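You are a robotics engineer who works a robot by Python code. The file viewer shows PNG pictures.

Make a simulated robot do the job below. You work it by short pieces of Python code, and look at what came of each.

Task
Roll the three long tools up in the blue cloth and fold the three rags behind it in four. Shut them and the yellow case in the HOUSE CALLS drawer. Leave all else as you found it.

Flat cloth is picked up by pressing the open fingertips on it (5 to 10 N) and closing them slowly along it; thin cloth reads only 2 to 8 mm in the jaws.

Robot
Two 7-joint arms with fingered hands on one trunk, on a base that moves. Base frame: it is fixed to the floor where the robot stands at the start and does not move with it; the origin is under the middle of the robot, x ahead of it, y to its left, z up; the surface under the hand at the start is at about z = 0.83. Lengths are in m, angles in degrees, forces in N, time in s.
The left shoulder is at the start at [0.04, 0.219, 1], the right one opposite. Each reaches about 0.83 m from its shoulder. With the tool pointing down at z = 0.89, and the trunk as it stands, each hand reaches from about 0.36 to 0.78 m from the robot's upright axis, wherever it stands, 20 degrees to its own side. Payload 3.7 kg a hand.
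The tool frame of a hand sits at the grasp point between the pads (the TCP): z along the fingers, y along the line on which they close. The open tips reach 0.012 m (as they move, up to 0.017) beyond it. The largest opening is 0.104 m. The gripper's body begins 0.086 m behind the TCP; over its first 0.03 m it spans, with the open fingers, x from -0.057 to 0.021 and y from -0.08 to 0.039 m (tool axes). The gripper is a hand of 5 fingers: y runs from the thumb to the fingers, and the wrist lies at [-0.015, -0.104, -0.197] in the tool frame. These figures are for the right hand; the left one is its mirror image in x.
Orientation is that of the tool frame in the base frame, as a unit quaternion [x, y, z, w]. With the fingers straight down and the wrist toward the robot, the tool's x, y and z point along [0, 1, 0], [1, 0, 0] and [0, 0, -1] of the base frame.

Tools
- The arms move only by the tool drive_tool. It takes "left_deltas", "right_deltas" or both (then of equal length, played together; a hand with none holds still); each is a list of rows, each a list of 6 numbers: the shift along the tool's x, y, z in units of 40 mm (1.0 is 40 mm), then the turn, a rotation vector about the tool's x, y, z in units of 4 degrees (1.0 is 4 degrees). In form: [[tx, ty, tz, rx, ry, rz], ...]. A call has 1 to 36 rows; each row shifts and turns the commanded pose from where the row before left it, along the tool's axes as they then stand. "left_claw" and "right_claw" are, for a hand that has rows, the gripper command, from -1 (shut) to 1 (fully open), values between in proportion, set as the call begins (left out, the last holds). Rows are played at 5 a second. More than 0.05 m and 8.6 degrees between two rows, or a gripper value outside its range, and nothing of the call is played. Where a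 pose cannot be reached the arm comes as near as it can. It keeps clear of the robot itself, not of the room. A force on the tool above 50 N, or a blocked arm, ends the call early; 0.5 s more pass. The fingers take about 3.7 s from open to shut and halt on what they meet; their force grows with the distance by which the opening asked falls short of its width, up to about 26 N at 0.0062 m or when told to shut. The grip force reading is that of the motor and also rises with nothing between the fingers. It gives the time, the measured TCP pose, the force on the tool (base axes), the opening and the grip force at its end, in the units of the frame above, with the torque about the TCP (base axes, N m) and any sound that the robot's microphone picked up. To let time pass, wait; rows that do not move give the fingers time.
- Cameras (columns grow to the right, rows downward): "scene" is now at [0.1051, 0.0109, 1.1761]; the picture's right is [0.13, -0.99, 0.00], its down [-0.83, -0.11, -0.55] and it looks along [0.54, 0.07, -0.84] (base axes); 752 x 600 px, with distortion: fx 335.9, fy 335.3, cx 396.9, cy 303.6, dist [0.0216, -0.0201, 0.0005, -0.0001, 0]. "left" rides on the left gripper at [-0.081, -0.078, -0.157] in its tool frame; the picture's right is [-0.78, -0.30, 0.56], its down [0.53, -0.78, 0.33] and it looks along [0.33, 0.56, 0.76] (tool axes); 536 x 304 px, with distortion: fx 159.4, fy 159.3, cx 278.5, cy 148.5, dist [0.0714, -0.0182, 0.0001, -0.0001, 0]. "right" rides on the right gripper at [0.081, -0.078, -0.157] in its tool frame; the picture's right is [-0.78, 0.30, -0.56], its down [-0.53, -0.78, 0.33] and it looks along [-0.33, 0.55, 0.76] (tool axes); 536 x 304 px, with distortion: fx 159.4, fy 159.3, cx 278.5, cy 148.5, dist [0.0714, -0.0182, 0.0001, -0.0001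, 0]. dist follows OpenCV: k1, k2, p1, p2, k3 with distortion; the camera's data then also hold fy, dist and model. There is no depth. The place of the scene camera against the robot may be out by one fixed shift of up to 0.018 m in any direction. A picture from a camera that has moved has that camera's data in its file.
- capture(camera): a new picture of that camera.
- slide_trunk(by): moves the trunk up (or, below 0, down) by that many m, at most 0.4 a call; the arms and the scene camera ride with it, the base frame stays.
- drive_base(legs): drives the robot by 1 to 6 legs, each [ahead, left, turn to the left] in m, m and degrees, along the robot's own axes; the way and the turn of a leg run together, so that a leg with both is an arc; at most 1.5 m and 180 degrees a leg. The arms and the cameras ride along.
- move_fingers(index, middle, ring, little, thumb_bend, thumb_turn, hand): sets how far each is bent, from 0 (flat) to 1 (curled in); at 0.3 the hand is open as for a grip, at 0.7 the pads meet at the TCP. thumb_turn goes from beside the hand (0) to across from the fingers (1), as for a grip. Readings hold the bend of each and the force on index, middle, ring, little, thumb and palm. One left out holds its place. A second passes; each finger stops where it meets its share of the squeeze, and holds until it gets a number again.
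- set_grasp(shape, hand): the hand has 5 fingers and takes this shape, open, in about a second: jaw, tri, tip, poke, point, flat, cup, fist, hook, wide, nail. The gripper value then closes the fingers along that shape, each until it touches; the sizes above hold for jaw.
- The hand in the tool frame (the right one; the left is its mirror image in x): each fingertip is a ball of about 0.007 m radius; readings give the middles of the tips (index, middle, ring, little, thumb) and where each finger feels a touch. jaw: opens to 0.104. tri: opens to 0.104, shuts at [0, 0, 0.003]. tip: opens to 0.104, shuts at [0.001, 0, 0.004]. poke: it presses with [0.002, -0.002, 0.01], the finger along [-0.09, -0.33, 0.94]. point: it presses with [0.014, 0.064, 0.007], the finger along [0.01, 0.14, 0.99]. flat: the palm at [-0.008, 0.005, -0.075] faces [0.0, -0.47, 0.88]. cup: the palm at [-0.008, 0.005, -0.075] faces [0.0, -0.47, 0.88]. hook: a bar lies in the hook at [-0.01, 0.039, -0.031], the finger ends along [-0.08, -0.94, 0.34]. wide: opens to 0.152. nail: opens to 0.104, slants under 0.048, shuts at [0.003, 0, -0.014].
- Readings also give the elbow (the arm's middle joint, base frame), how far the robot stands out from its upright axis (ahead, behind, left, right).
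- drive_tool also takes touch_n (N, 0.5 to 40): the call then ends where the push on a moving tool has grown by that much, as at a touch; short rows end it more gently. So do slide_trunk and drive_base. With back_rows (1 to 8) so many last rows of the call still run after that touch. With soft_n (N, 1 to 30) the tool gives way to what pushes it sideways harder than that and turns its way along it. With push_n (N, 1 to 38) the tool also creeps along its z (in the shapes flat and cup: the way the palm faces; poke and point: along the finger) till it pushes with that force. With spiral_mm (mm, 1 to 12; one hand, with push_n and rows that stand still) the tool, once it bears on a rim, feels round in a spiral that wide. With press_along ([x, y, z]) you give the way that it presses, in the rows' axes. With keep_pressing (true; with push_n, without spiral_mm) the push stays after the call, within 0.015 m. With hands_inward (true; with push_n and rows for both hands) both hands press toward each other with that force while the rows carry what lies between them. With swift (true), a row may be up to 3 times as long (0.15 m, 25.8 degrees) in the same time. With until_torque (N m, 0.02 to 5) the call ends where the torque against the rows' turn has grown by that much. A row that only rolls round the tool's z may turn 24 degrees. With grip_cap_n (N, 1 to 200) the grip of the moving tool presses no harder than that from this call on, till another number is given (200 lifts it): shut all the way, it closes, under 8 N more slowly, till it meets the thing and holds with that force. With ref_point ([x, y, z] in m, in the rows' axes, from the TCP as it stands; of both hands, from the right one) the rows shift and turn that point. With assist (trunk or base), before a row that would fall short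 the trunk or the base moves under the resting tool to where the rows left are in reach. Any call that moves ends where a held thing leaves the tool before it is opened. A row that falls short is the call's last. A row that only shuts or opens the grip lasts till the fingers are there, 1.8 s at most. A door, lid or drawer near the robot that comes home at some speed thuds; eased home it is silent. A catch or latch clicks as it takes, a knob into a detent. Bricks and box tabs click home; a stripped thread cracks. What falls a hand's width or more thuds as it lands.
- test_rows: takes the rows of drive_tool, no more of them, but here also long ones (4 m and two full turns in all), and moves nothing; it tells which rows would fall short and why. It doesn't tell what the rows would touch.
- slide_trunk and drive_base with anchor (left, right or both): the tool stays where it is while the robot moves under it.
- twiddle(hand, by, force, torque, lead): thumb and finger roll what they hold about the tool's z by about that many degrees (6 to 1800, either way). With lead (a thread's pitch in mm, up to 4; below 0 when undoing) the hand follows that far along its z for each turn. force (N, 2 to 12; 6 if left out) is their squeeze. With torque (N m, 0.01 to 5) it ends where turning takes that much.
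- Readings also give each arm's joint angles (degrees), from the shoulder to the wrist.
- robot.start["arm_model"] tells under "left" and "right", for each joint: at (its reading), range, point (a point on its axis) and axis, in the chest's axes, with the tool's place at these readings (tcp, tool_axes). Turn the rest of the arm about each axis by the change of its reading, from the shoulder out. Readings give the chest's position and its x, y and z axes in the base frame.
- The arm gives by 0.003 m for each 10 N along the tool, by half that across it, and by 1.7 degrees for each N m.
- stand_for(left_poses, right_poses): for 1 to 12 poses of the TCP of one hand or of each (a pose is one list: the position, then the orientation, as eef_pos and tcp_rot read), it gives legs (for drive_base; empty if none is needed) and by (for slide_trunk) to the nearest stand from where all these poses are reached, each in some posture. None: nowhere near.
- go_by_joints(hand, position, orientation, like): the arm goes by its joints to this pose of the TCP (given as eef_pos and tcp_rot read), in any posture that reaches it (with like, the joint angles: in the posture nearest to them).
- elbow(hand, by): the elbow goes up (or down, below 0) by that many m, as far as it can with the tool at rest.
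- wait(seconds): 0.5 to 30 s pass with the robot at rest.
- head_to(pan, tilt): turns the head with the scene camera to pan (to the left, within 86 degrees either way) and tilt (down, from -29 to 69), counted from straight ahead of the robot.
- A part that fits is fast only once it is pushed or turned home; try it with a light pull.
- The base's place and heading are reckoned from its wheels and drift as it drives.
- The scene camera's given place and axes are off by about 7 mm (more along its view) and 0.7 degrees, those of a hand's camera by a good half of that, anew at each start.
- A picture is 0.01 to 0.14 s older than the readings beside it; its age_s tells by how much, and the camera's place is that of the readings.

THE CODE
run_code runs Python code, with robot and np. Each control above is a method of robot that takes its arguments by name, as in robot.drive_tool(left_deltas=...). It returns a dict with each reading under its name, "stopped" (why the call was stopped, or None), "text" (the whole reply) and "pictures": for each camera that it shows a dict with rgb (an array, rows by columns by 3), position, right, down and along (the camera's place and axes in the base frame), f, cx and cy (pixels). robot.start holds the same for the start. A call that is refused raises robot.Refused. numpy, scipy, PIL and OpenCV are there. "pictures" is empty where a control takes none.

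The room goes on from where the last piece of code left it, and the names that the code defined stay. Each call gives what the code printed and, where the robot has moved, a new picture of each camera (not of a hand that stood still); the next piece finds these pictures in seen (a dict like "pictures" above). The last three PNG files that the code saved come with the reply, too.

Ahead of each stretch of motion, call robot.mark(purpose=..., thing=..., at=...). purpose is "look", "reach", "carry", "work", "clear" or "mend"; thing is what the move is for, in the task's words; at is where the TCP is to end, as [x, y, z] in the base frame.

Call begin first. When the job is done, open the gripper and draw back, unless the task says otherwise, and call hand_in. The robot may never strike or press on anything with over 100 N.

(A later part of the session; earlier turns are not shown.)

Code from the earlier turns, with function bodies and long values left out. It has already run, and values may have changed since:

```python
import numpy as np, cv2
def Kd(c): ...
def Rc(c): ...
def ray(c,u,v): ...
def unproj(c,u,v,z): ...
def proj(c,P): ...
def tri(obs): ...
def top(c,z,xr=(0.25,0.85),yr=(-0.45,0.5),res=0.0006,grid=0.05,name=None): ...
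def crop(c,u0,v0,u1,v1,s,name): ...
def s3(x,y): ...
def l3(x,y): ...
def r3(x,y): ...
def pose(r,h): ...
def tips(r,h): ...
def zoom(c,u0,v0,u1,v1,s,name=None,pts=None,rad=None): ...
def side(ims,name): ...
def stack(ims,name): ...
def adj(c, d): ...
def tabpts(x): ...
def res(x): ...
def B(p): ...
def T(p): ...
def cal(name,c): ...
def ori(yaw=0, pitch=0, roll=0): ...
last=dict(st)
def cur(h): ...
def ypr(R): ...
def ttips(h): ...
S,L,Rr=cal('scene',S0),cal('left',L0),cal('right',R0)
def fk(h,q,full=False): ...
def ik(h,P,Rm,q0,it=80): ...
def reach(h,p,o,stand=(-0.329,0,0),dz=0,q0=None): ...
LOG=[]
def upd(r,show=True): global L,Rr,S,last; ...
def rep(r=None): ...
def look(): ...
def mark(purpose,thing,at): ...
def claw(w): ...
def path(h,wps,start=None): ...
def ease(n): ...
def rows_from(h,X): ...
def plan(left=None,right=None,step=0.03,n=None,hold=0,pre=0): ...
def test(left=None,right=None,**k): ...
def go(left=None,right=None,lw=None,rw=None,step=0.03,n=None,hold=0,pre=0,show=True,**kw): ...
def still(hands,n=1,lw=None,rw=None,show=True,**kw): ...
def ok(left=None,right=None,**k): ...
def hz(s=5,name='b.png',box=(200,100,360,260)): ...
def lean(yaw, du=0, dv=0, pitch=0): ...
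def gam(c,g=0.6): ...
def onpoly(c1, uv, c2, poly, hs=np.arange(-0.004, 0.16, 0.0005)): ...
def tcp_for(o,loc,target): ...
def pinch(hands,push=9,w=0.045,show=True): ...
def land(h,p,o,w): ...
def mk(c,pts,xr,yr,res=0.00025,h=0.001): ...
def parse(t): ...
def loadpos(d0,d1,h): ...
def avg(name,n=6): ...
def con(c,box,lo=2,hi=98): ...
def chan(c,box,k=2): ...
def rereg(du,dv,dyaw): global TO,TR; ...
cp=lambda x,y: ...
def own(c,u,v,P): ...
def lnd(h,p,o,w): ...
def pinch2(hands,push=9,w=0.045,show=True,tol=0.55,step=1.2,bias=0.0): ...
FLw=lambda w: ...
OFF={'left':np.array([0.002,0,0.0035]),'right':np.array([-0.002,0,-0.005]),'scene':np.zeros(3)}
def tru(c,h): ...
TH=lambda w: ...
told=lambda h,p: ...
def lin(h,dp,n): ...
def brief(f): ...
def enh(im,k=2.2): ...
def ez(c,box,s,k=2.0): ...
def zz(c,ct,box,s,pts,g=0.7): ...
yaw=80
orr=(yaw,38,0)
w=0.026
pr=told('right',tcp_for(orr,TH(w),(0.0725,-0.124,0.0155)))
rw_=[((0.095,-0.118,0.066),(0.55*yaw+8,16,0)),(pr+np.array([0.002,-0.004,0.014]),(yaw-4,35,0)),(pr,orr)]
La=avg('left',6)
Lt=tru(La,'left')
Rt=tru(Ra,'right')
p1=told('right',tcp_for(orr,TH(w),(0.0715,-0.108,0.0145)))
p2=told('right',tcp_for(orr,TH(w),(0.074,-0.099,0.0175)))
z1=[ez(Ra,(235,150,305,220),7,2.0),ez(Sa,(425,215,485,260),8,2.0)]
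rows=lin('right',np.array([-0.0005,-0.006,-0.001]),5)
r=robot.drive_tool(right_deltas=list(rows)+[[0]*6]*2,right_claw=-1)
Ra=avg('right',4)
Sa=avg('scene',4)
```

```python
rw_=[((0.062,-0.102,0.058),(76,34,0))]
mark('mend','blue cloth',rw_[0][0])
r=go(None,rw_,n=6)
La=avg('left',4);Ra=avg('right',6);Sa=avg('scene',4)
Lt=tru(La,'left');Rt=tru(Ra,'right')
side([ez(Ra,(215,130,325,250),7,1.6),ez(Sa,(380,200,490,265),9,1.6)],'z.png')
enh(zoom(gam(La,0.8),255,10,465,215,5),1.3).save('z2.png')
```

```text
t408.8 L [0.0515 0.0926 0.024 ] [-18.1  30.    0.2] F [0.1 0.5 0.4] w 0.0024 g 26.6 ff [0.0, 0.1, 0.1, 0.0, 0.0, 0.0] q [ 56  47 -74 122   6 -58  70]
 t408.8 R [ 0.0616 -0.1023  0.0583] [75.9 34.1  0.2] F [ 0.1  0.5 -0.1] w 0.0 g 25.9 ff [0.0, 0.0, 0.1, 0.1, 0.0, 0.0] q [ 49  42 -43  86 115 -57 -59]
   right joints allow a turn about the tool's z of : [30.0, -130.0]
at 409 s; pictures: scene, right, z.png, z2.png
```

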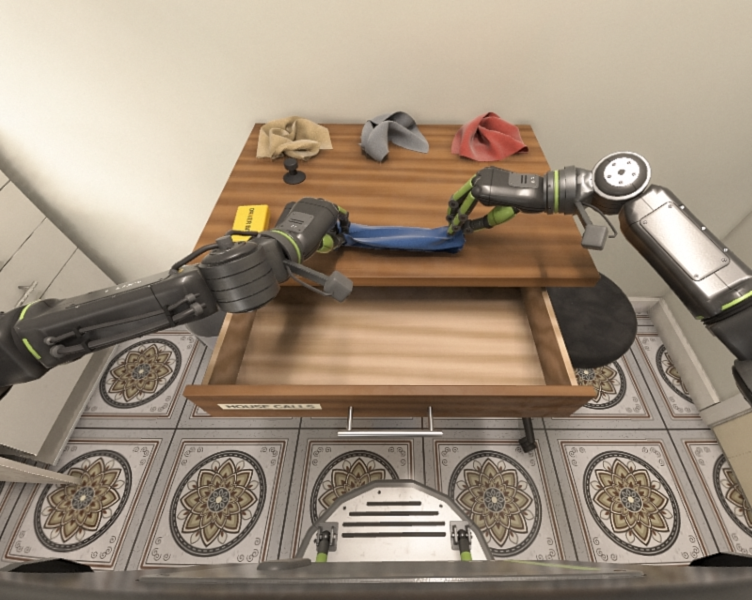

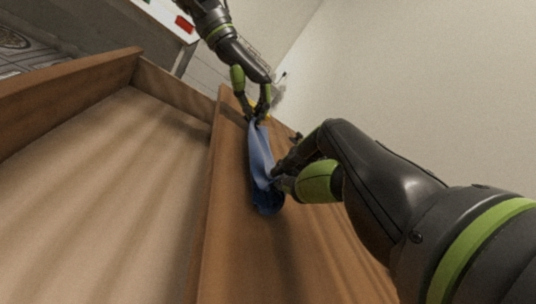

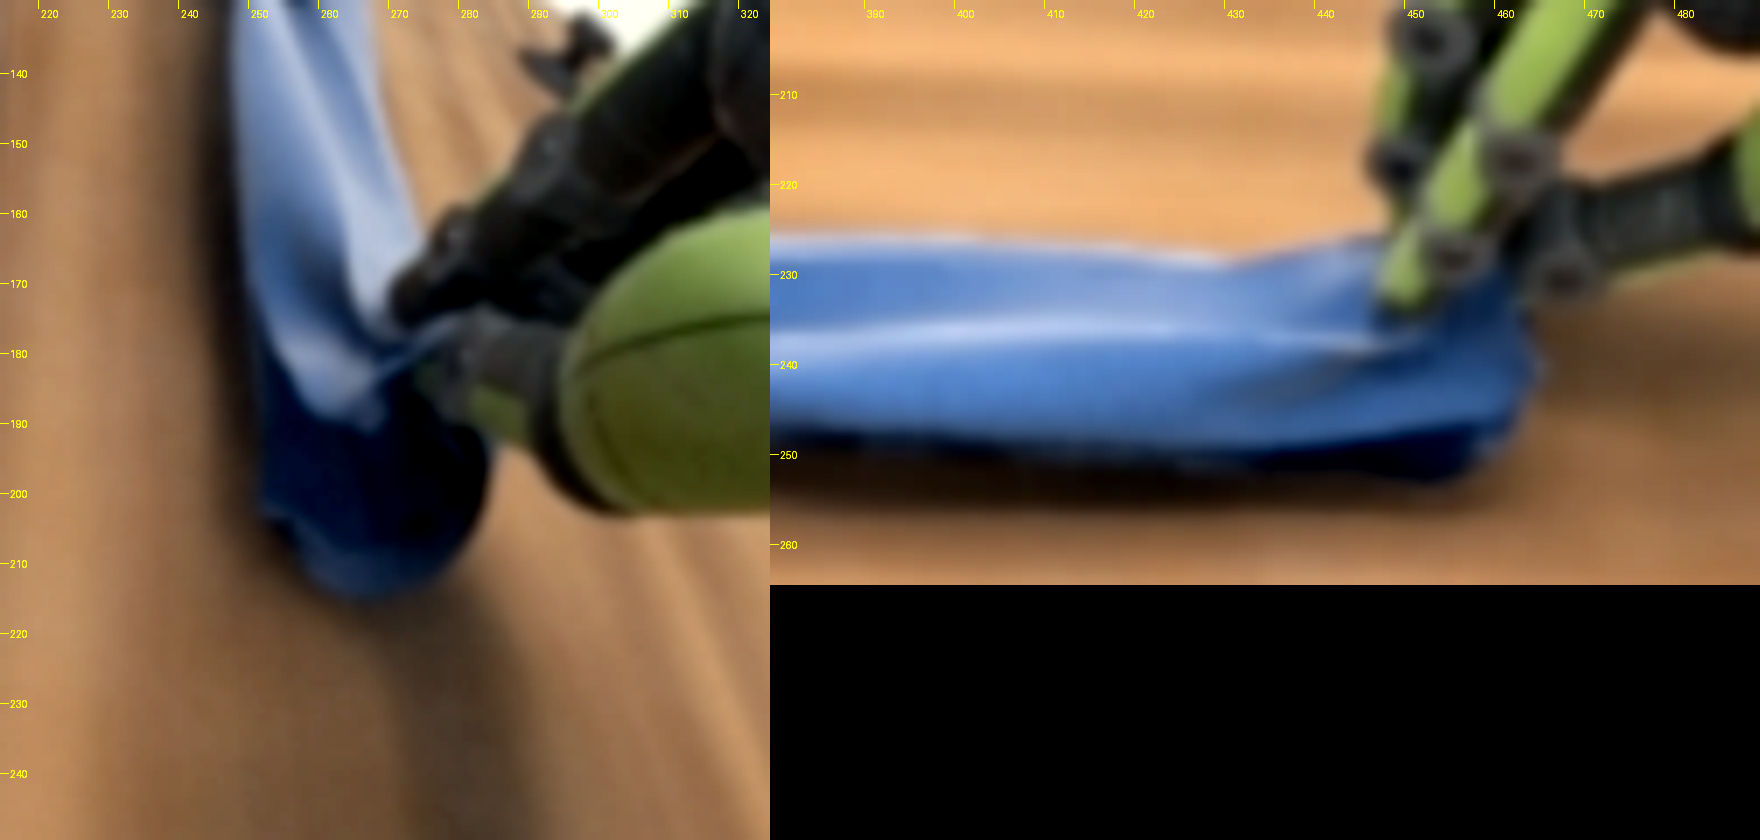

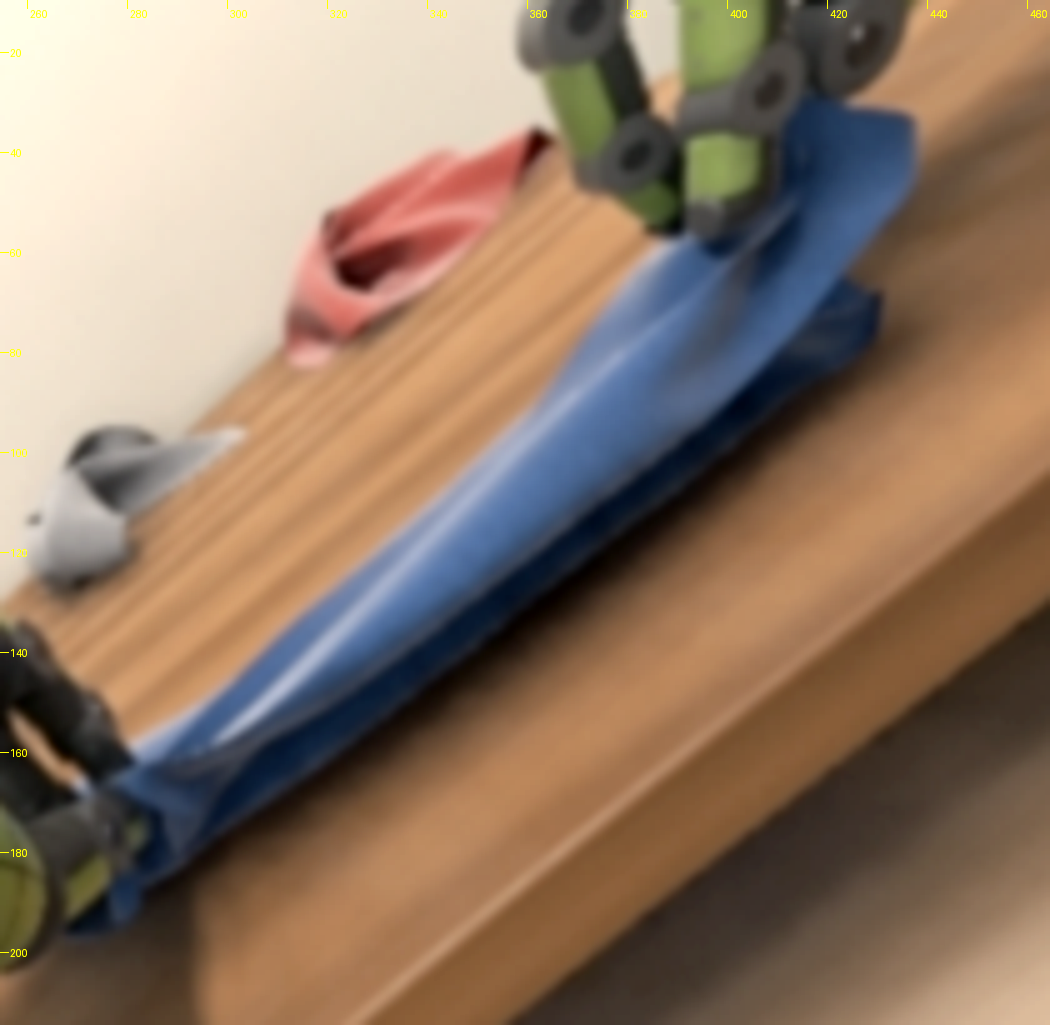

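```python
p0,R0=cur('right')
dy=R0.apply([0,1,0])
rows=lin('right',dy*0.013,4)
r=robot.drive_tool(right_deltas=list(rows)+[[0]*6]*2,right_claw=claw(0.016));LOG.append(r);upd(r)
La=avg('left',4);Ra=avg('right',6);Sa=avg('scene',4)
Lt=tru(La,'left');Rt=tru(Ra,'right')
side([enh(zoom(gam(Ra,0.55),215,130,325,250,7),1.3),ez(Sa,(380,200,490,265),9,1.6)],'z.png')
enh(zoom(gam(La,0.8),255,10,465,215,5),1.3).save('z2.png')
```

```text
t413.5 L [0.0516 0.0926 0.024 ] [-18.1  30.    0.2] F [0.2 0.6 0.4] w 0.0024 g 25.5 ff [0.0, 0.1, 0.0, 0.0, 0.1, 0.0] q [ 56  47 -74 122   6 -58  70]
 t413.5 R [ 0.0645 -0.0921  0.0656] [76.  34.1  0.1] F [ 0.1  0.  -0.2] w 0.0165 g 0.2 ff [0.0, 0.0, 0.0, 0.0, 0.1, 0.0] q [ 51  40 -44  86 114 -56 -57]
   left_mean force : [0.26, 0.6, 0.41]
   right_mean force : [0.06, 0.05, -0.14]
   right joints allow a turn about the tool's z of : [30.0, -130.0]
at 414 s; pictures: scene, right, z.png, z2.png
```

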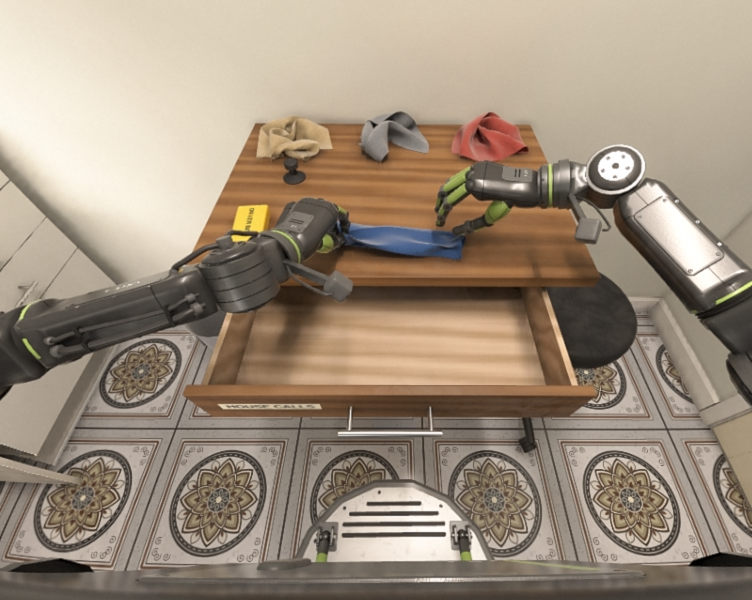

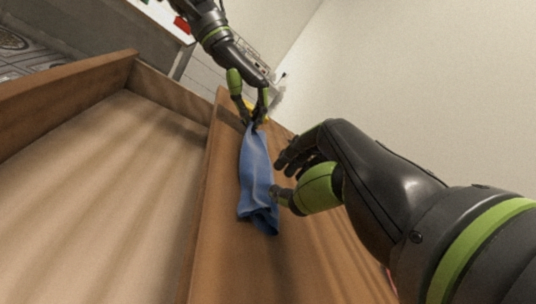

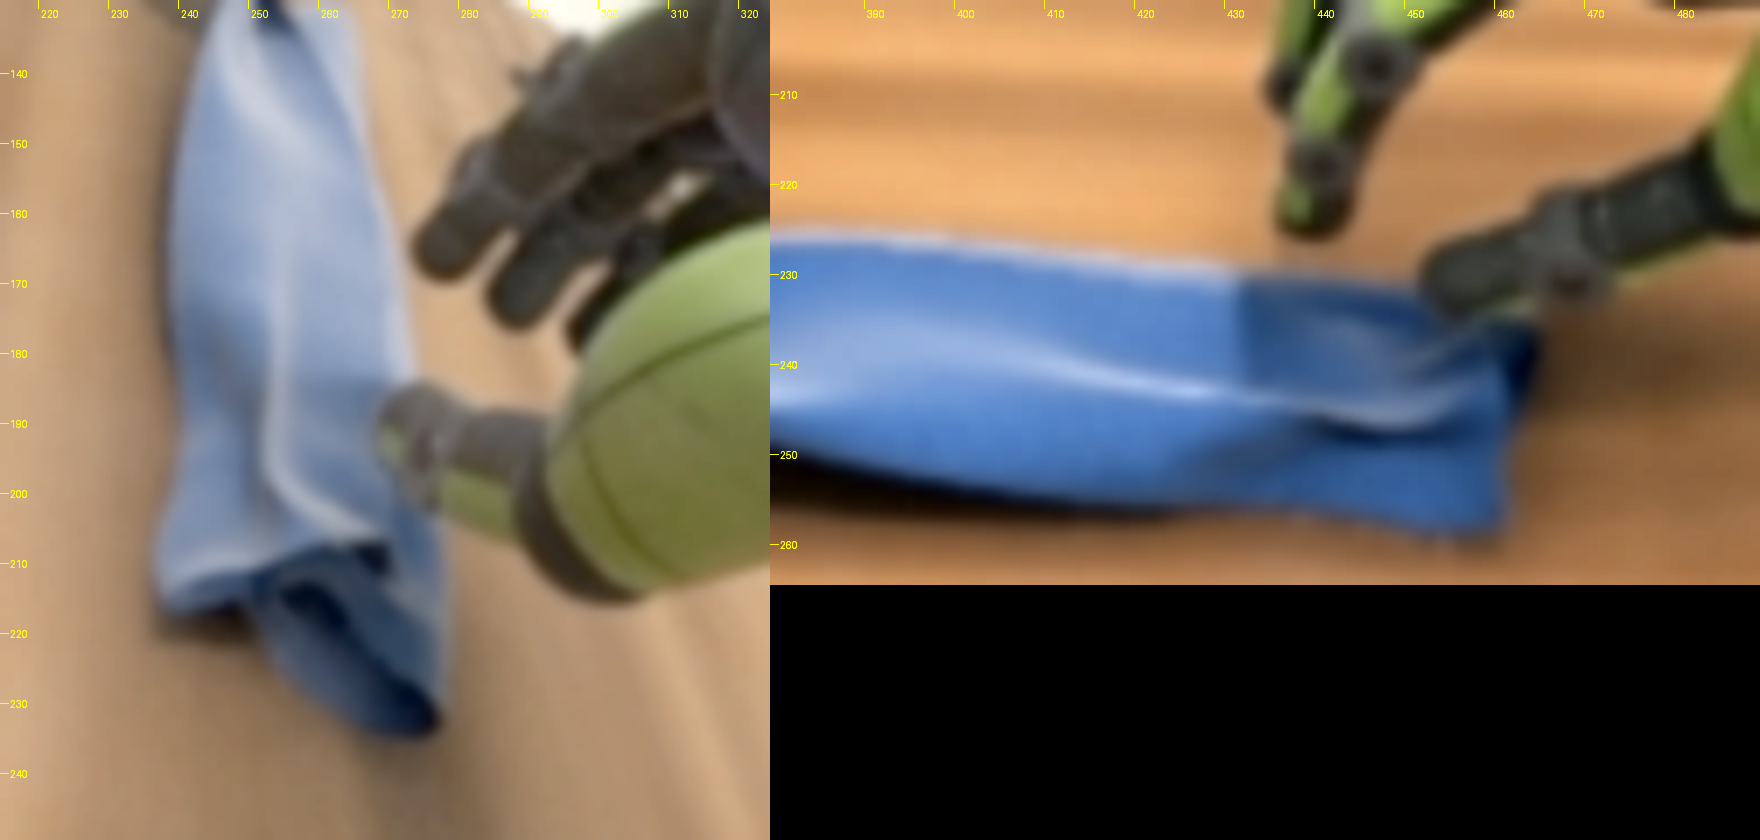

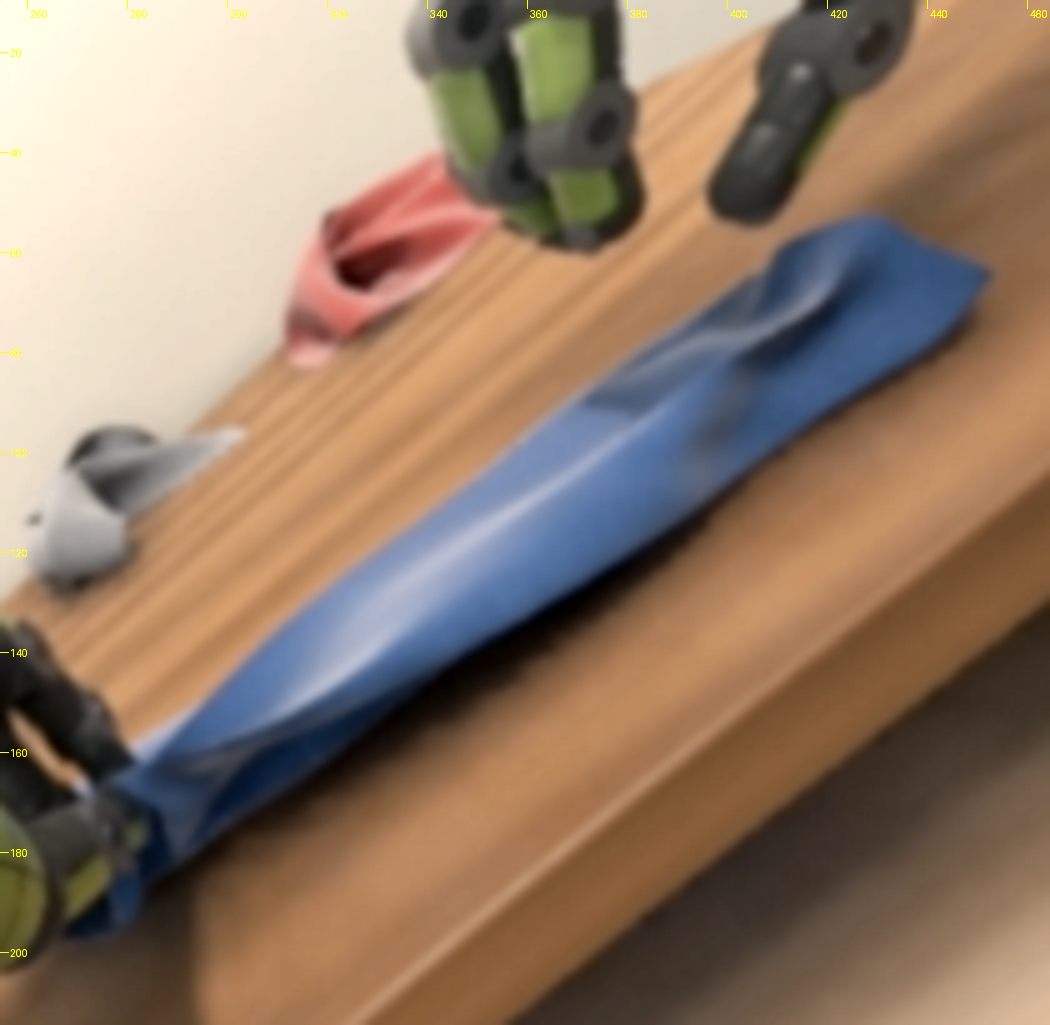

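```python
mark('clear','blue cloth',(0.06,0.11,0.06))
r=still(['left'],3,lw=0.016,show=False)
lw_=[((0.046,0.102,0.042),(-20,26,0)),((0.062,0.092,0.070),(-28,6,0)),((0.078,0.080,0.066),(-34,-12,0))]
rw_=[((0.066,-0.088,0.074),(66,24,0)),((0.068,-0.080,0.078),(48,4,0)),((0.072,-0.072,0.074),(34,-12,0))]
print(ok(lw_,rw_))
mark('mend','blue cloth',rw_[-1][0])
r=go(lw_,rw_,step=0.02,lw=0.04,rw=0.04)
La=avg('left',6);Ra=avg('right',8);Sa=avg('scene',6)
Lt=tru(La,'left');Rt=tru(Ra,'right')
ims=[top(gam(c,0.8),0.02,(-0.02,0.16),(-0.16,0.16),res=0.00035,grid=0.025) for c in (Sa,Lt,Rt)]
side([enh(ims[1],2.2),enh(ims[2],2.2)],'z.png');enh(ims[0],1.7).save('t.png')
```

```text
True
 t418.7 L [0.0779 0.0814 0.0666] [-33.8 -11.9  -0.1] F [0.3 0.2 0.4] w 0.0392 g 0.2 ff [0.0, 0.1, 0.0, 0.0, 0.0, 0.0] q [ 86  29 -79  86  76 -76  23]
 t418.7 R [ 0.0718 -0.0717  0.0743] [ 33.8 -12.2   0.2] F [ 0.1 -0.2  0. ] w 0.0394 g 0.1 ff [0.0, 0.1, 0.0, 0.0, 0.0, 0.0] q [ 81  27 -70  87  71 -82  23]
   left joints allow a turn about the tool's z of : [80.0, -130.0]
   right joints allow a turn about the tool's z of : [130.0, -80.0]
at 419 s; pictures: scene, right, left, z.png, t.png
```

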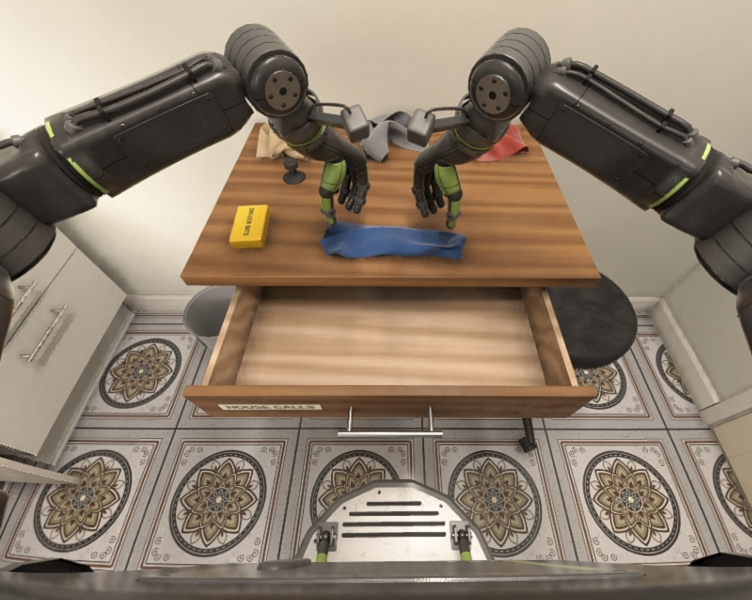

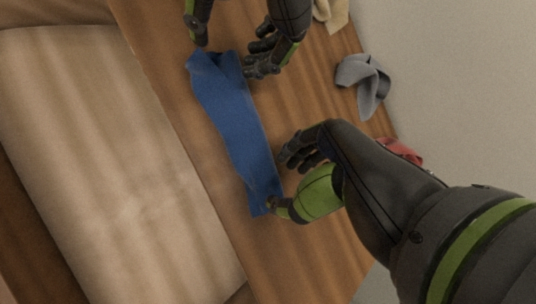

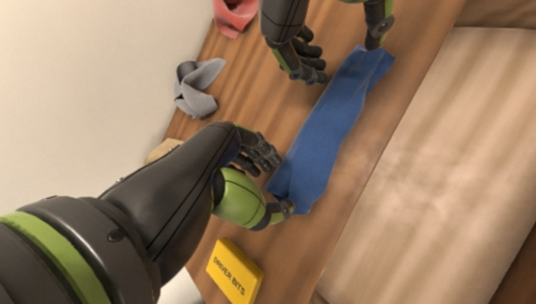

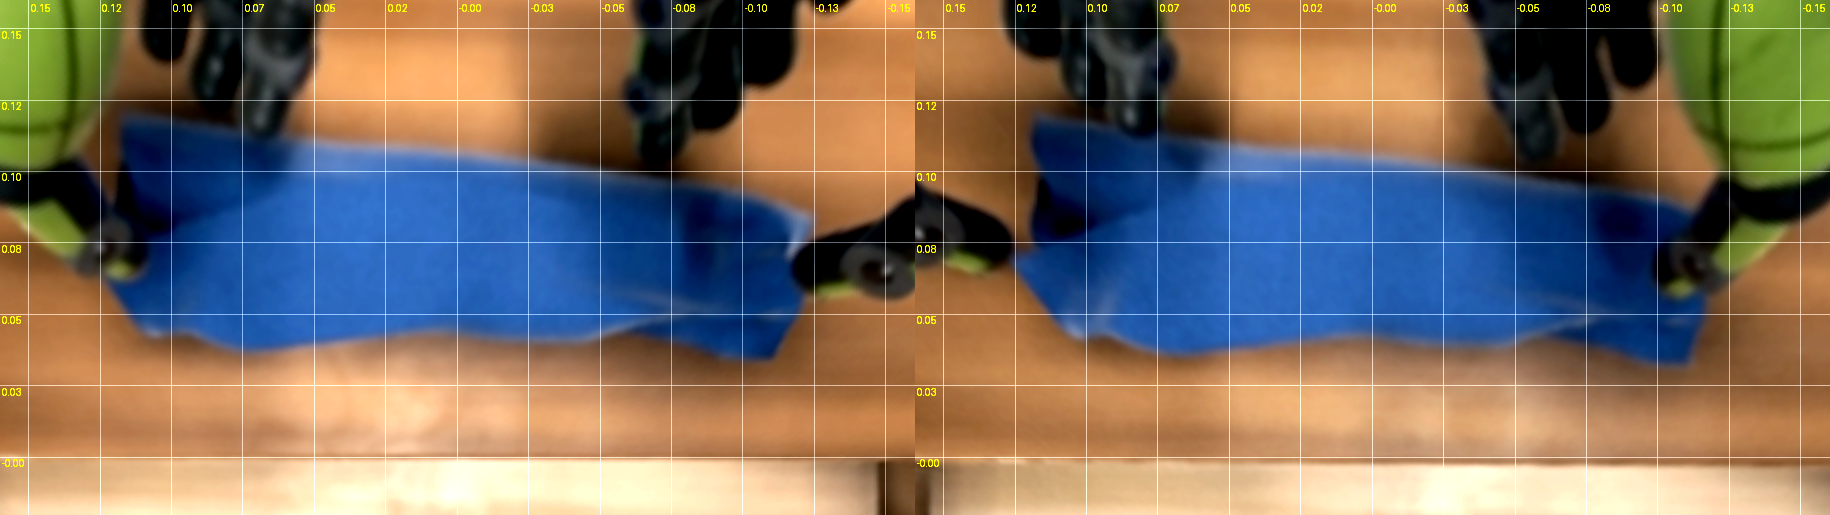

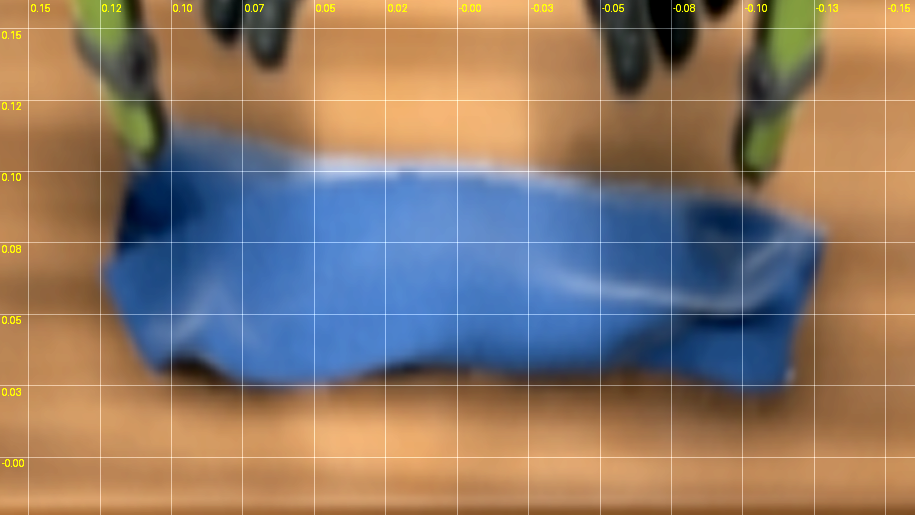

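```python
ol=(-30,-10,0);orr=(30,-10,0);w=0.07
def tcp_idx(h,o,w,target):
    f=lnd(h,np.zeros(3),o,w)[0]; return told(h,np.array(target)-f)
pl=tcp_idx('left',ol,w,(0.084,0.044,0.032));pr=tcp_idx('right',orr,w,(0.080,-0.042,0.032))
print(pl,pr,lnd('left',pl+OFF['left'],ol,w),lnd('right',pr+OFF['right'],orr,w))
print(ok([(pl,ol)],[(pr,orr)]))
mark('mend','blue cloth',pr)
r=go([(pl,ol)],[(pr,orr)],n=6,lw=w,rw=w,show=False)
pa=[float(x) for x in cur('right')[1].inv().apply([0,0,-1])]
d0=dict(last)
r=still(['left','right'],6,push_n=1.0,press_along=pa)
print(ttips('left')+OFF['left'],ttips('right')+OFF['right'])
look();Lt=tru(L,'left');Rt=tru(Rr,'right')
ims=[top(gam(c,0.8),0.02,(-0.02,0.16),(-0.16,0.16),res=0.00035,grid=0.025) for c in (S,Lt,Rt)]
side([enh(ims[1],2.2),enh(ims[2],2.2)],'z.png');enh(ims[0],1.7).save('t.png')
```

```text
[0.0499 0.0697 0.0397] [ 0.0499 -0.0677  0.0482] [[0.084  0.044  0.032 ]
 [0.0928 0.0592 0.032 ]
 [0.1021 0.073  0.0359]
 [0.0152 0.0909 0.0477]] [[ 0.08   -0.042   0.032 ]
 [ 0.0888 -0.0572  0.032 ]
 [ 0.0981 -0.071   0.0359]
 [ 0.0112 -0.0889  0.0477]]
True
 t421.6 L [0.0502 0.0696 0.0376] [-30.  -10.1   0.1] F [0.3 0.5 0.5] w 0.0713 g 0.1 ff [0.1, 0.1, 0.0, 0.0, 0.0, 0.0] q [ 82  32 -80  96  69 -74  35]
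 t421.6 R [ 0.0504 -0.0674  0.0455] [30.2 -9.7 -0.1] F [ 0.2 -0.1  0.1] w 0.0699 g 0.0 ff [0.1, 0.1, 0.0, 0.1, 0.1, 0.0] q [ 77  30 -71  96  65 -80  32]
   left_mean force : [0.22, 0.46, 0.46]
   right_mean force : [0.31, -0.21, 0.11]
   left joints allow a turn about the tool's z of : [110.0, -90.0]
   right joints allow a turn about the tool's z of : [90.0, -110.0]
[[0.0843 0.0447 0.0303]
 [0.093  0.0584 0.0295]
 [0.1029 0.0726 0.0341]
 [0.1137 0.0825 0.0459]
 [0.0153 0.092  0.0463]] [[ 0.081  -0.0418  0.0302]
 [ 0.0888 -0.0567  0.0298]
 [ 0.0987 -0.0688  0.0339]
 [ 0.1101 -0.0819  0.0463]
 [ 0.0107 -0.0899  0.0452]]
at 422 s; pictures: scene, right, left, z.png, t.png
```

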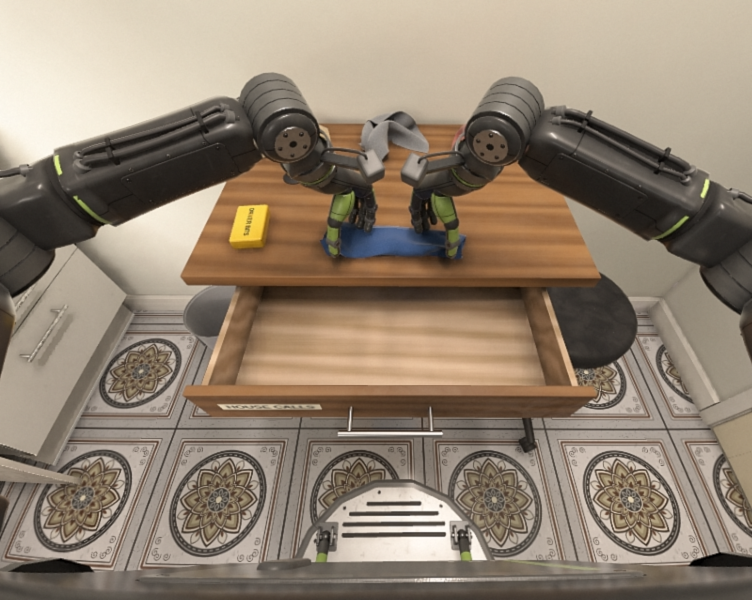

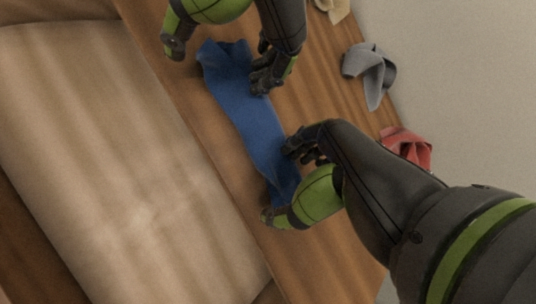

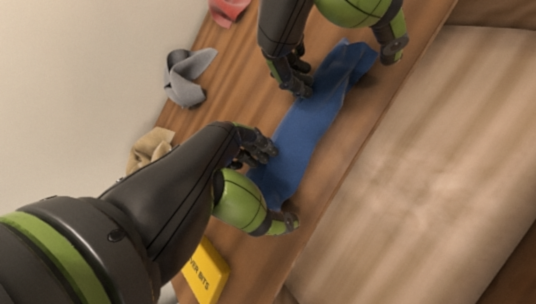

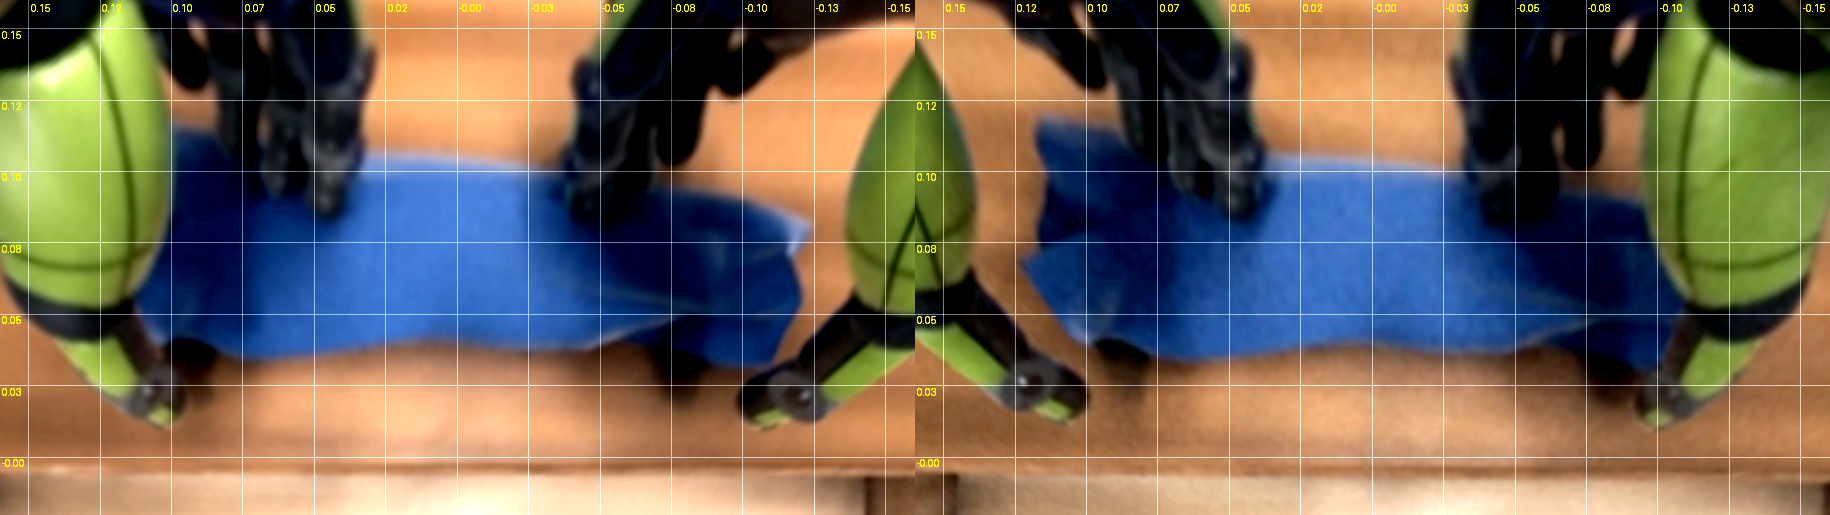

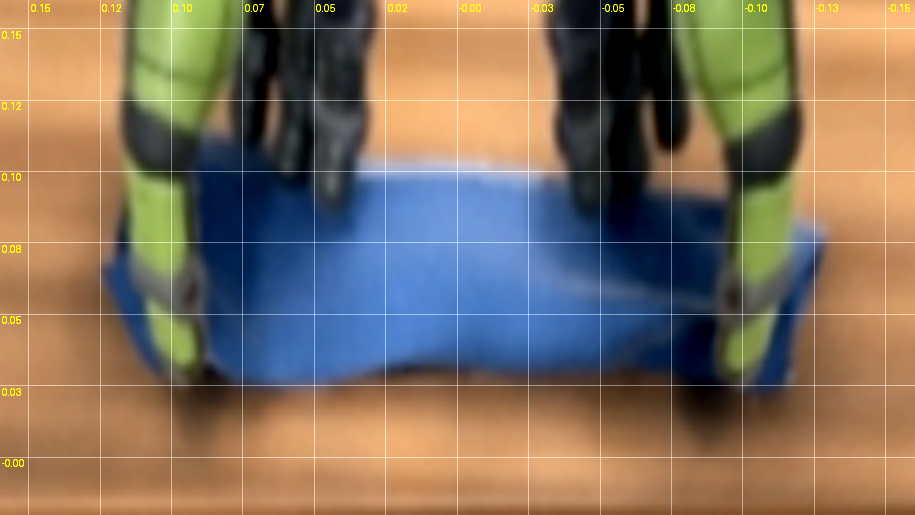

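```python
r=still(['left','right'],10,push_n=1.3,press_along=pa)
print(ttips('left')[:2]+OFF['left'],ttips('right')[:2]+OFF['right'])
```

```text
t423.8 L [0.0501 0.0694 0.0339] [-30.  -10.1   0.1] F [-0.1  0.4  0.5] w 0.0713 g 0.0 ff [0.1, 0.0, 0.1, 0.0, 0.1, 0.0] q [ 82  32 -80  96  68 -74  35]
 t423.8 R [ 0.0506 -0.0675  0.0407] [30.2 -9.7 -0.1] F [ 0.  -0.1  0.3] w 0.0699 g 0.0 ff [0.1, 0.0, 0.0, 0.0, 0.0, 0.0] q [ 76  30 -71  96  64 -79  32]
   left_mean force : [0.24, 0.4, 0.45]
   right_mean force : [0.23, -0.17, 0.19]
   left joints allow a turn about the tool's z of : [110.0, -90.0]
   right joints allow a turn about the tool's z of : [90.0, -110.0]
[[0.0842 0.0445 0.0266]
 [0.0929 0.0582 0.0258]] [[ 0.0813 -0.0419  0.0254]
 [ 0.089  -0.0568  0.025 ]]
at 424 s; pictures: scene, right, left
```

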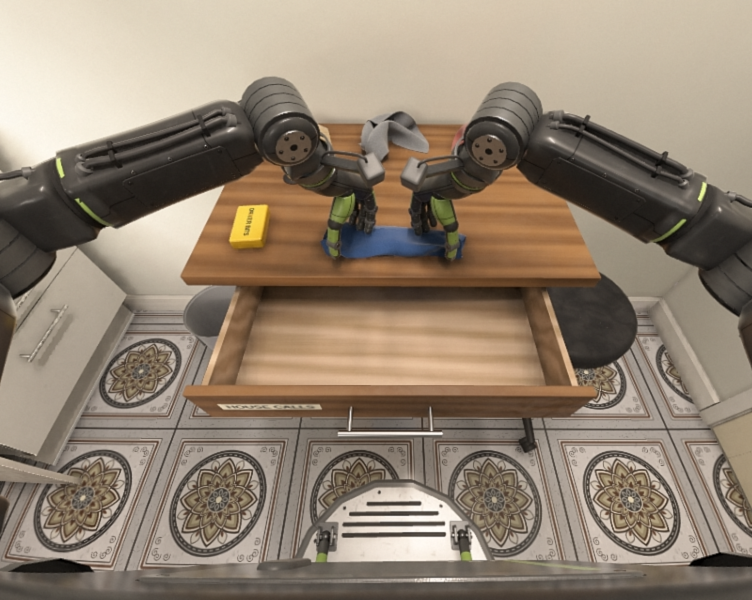

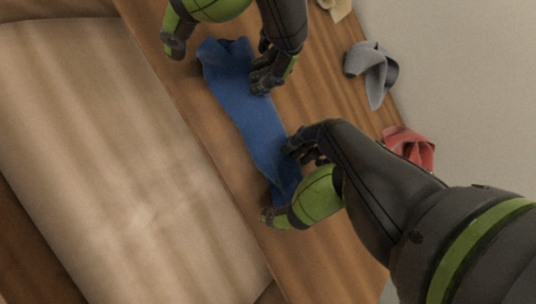

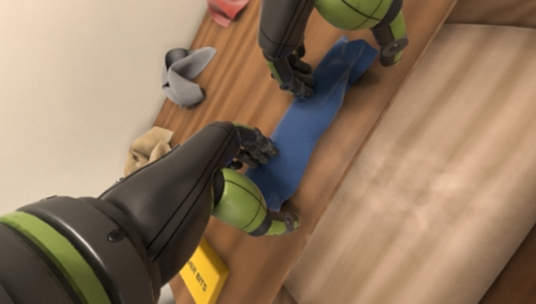

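```python
r=still(['left','right'],9,push_n=1.3,press_along=pa)
print(ttips('left')[:2]+OFF['left'],ttips('right')[:2]+OFF['right'])
```

```text
t426.2 L [0.0498 0.0686 0.0311] [-30.  -10.1   0.1] F [0.  0.3 1.3] w 0.0713 g 0.0 ff [0.0, 0.0, 0.0, 0.1, 0.1, 0.0] q [ 82  31 -81  96  68 -73  35]
 t426.2 R [ 0.0504 -0.067   0.0383] [30.2 -9.6 -0.1] F [ 0.1 -0.3  1.9] w 0.0702 g 0.1 ff [0.0, 1.0, 0.0, 0.0, 0.0, 0.0] q [ 76  30 -72  96  64 -79  32]
   left_mean force : [0.11, 0.36, 0.61]
   right_mean force : [0.12, -0.17, 0.92]
   right_touch : [None, [-0.0142, 0.0432, 0.0121], None, None, None]
   left joints allow a turn about the tool's z of : [110.0, -90.0]
   right joints allow a turn about the tool's z of : [90.0, -110.0]
[[0.0839 0.0438 0.0238]
 [0.0927 0.0574 0.023 ]] [[ 0.0811 -0.0414  0.023 ]
 [ 0.0889 -0.0563  0.0227]]
at 426 s; pictures: scene
```

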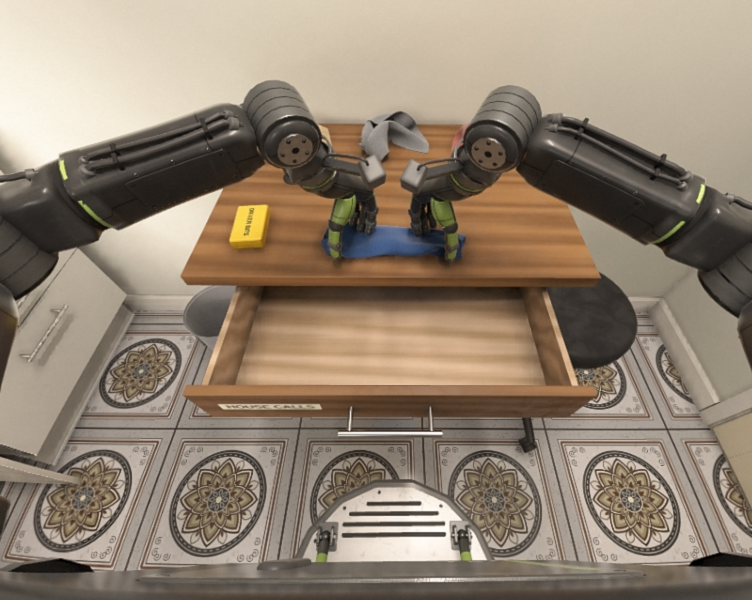

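```python
mark('work','blue cloth',cur('right')[0]+np.array([-0.025,0,0]))
dp=np.array([-0.025,0,0.0012])
r=robot.drive_tool(left_deltas=lin('left',dp,7),right_deltas=lin('right',dp,7));LOG.append(r);upd(r)
print(ttips('left')[:2]+OFF['left'],ttips('right')[:2]+OFF['right'])
look();Lt=tru(L,'left');Rt=tru(Rr,'right')
ims=[top(gam(c,0.8),0.015,(-0.02,0.16),(-0.16,0.16),res=0.00035,grid=0.025) for c in (S,Lt,Rt)]
side([enh(ims[1],2.2),enh(ims[2],2.2)],'z.png');enh(ims[0],1.7).save('t.png')
```

```text
t428.2 L [0.0245 0.0694 0.0325] [-30.  -10.1   0.1] F [0.2 0.1 0.4] w 0.0713 g 0.0 ff [0.0, 0.1, 0.1, 0.0, 0.0, 0.1] q [ 81  34 -80 102  67 -75  39]
 t428.2 R [ 0.0251 -0.0673  0.0395] [30.2 -9.7 -0.1] F [ 0.5 -0.   0.5] w 0.0678 g 0.1 ff [0.0, 0.0, 0.0, 0.0, 0.0, 0.0] q [ 75  32 -71 102  63 -81  36]
   left joints allow a turn about the tool's z of : [120.0, -90.0]
   right joints allow a turn about the tool's z of : [90.0, -120.0]
[[0.0586 0.0445 0.0252]
 [0.0674 0.0582 0.0244]] [[ 0.0558 -0.0419  0.0242]
 [ 0.0636 -0.0567  0.0238]]
at 428 s; pictures: scene, right, left, z.png, t.png
```

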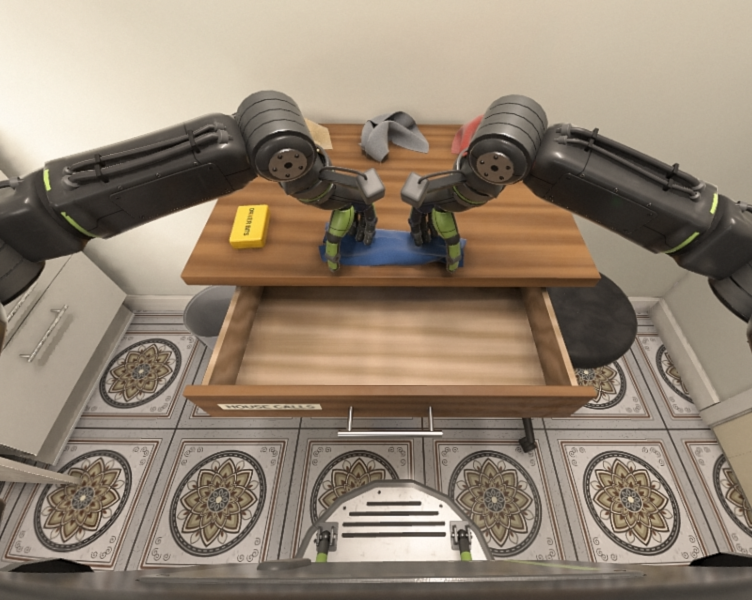

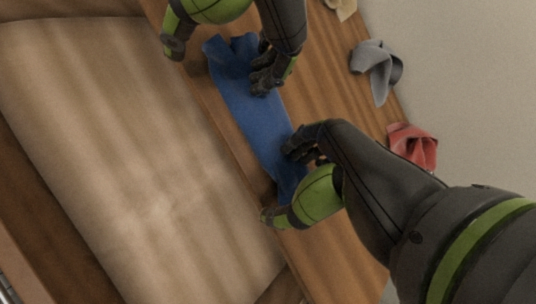

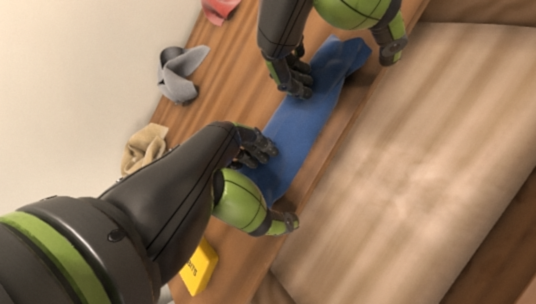

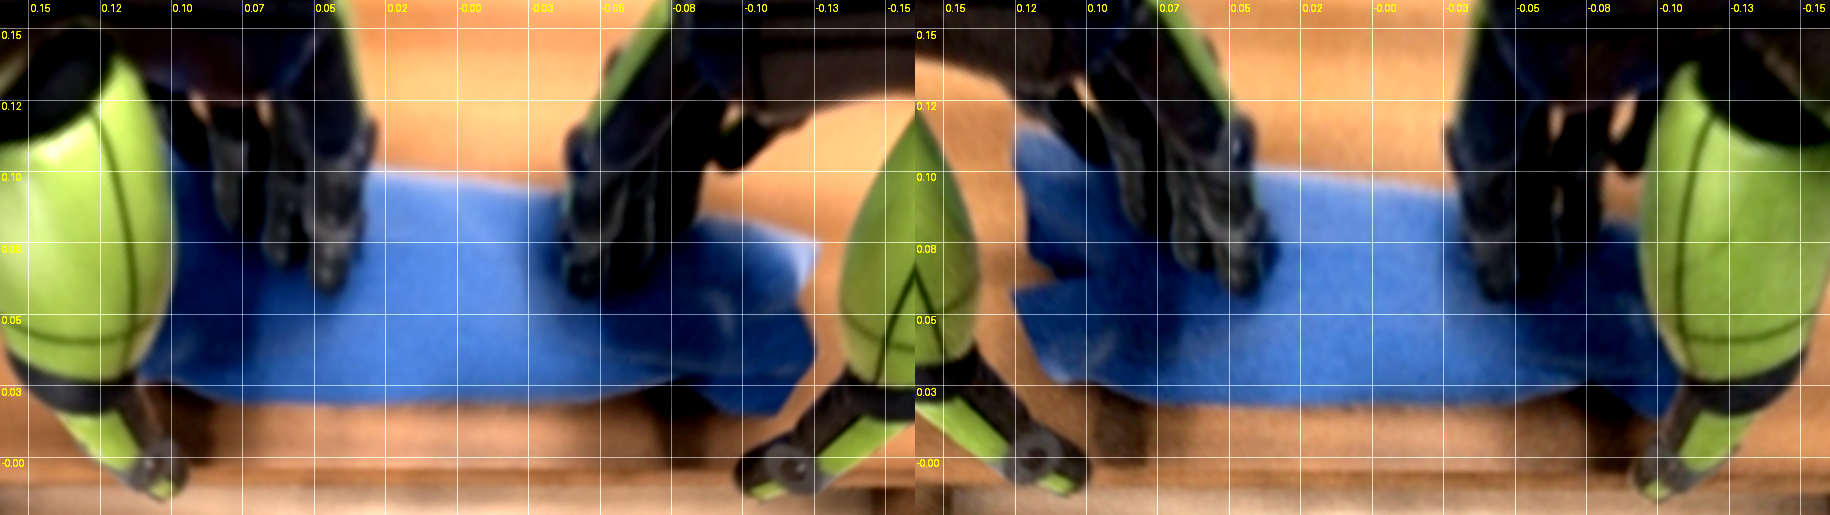

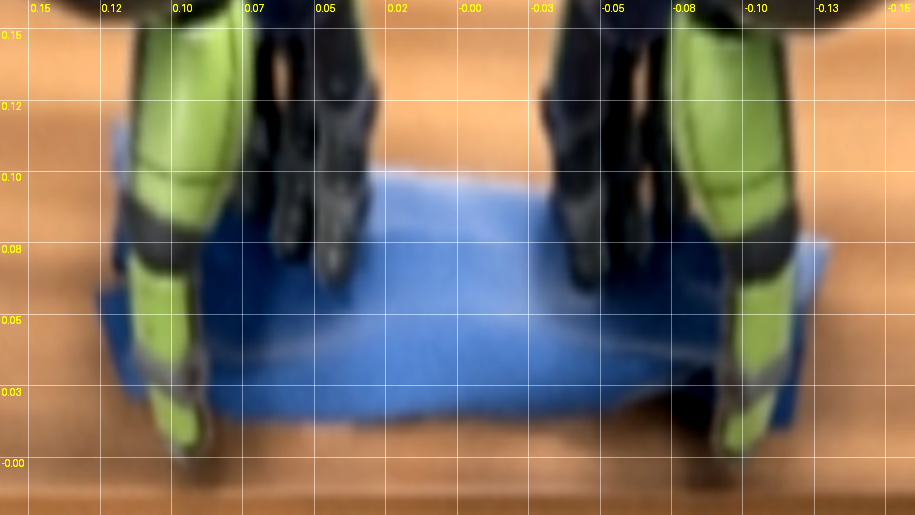

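```python
pl=cur('left')[0];pr=cur('right')[0]
D=[np.array(d) for d in [(-0.020,0,-0.001),(-0.036,0,-0.009),(-0.050,0,-0.0125),(-0.070,0,-0.013)]]
lw_=[(pl+d+np.array([0,0,-0.0008]),ol) for d in D];rw_=[(pr+d,orr) for d in D]
print(ok(lw_,rw_))
mark('work','blue cloth',rw_[-1][0])
r=go(lw_,rw_,step=0.007)
print(ttips('left')[:2]+OFF['left'],ttips('right')[:2]+OFF['right'])
look();Lt=tru(L,'left');Rt=tru(Rr,'right')
ims=[top(gam(c,0.8),0.01,(-0.06,0.12),(-0.16,0.16),res=0.00035,grid=0.025) for c in (S,Lt,Rt)]
side([enh(ims[1],1.8),enh(ims[2],1.8)],'z.png');enh(ims[0],1.7).save('t.png')
```

```text
True
 t431.3 L [-0.0452  0.0694  0.0187] [-30.  -10.1   0.1] F [0.2 0.2 0.4] w 0.0713 g 0.0 ff [0.1, 0.1, 0.1, 0.1, 0.1, 0.0] q [ 78  38 -81 118  62 -78  50]
 t431.3 R [-0.0452 -0.0673  0.0262] [ 29.7 -10.    0. ] F [ 0.  -0.2  0. ] w 0.0694 g 0.2 ff [0.0, 0.0, 0.0, 0.1, 0.0, 0.0] q [ 72  36 -72 118  60 -85  47]
   left joints allow a turn about the tool's z of : [200.0, -90.0]
   right joints allow a turn about the tool's z of : [90.0, -200.0]
[[-0.0111  0.0446  0.0114]
 [-0.0023  0.0582  0.0106]] [[-0.0148 -0.0415  0.0103]
 [-0.0053 -0.0559  0.0101]]
at 431 s; pictures: scene, right, left, z.png, t.png
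```

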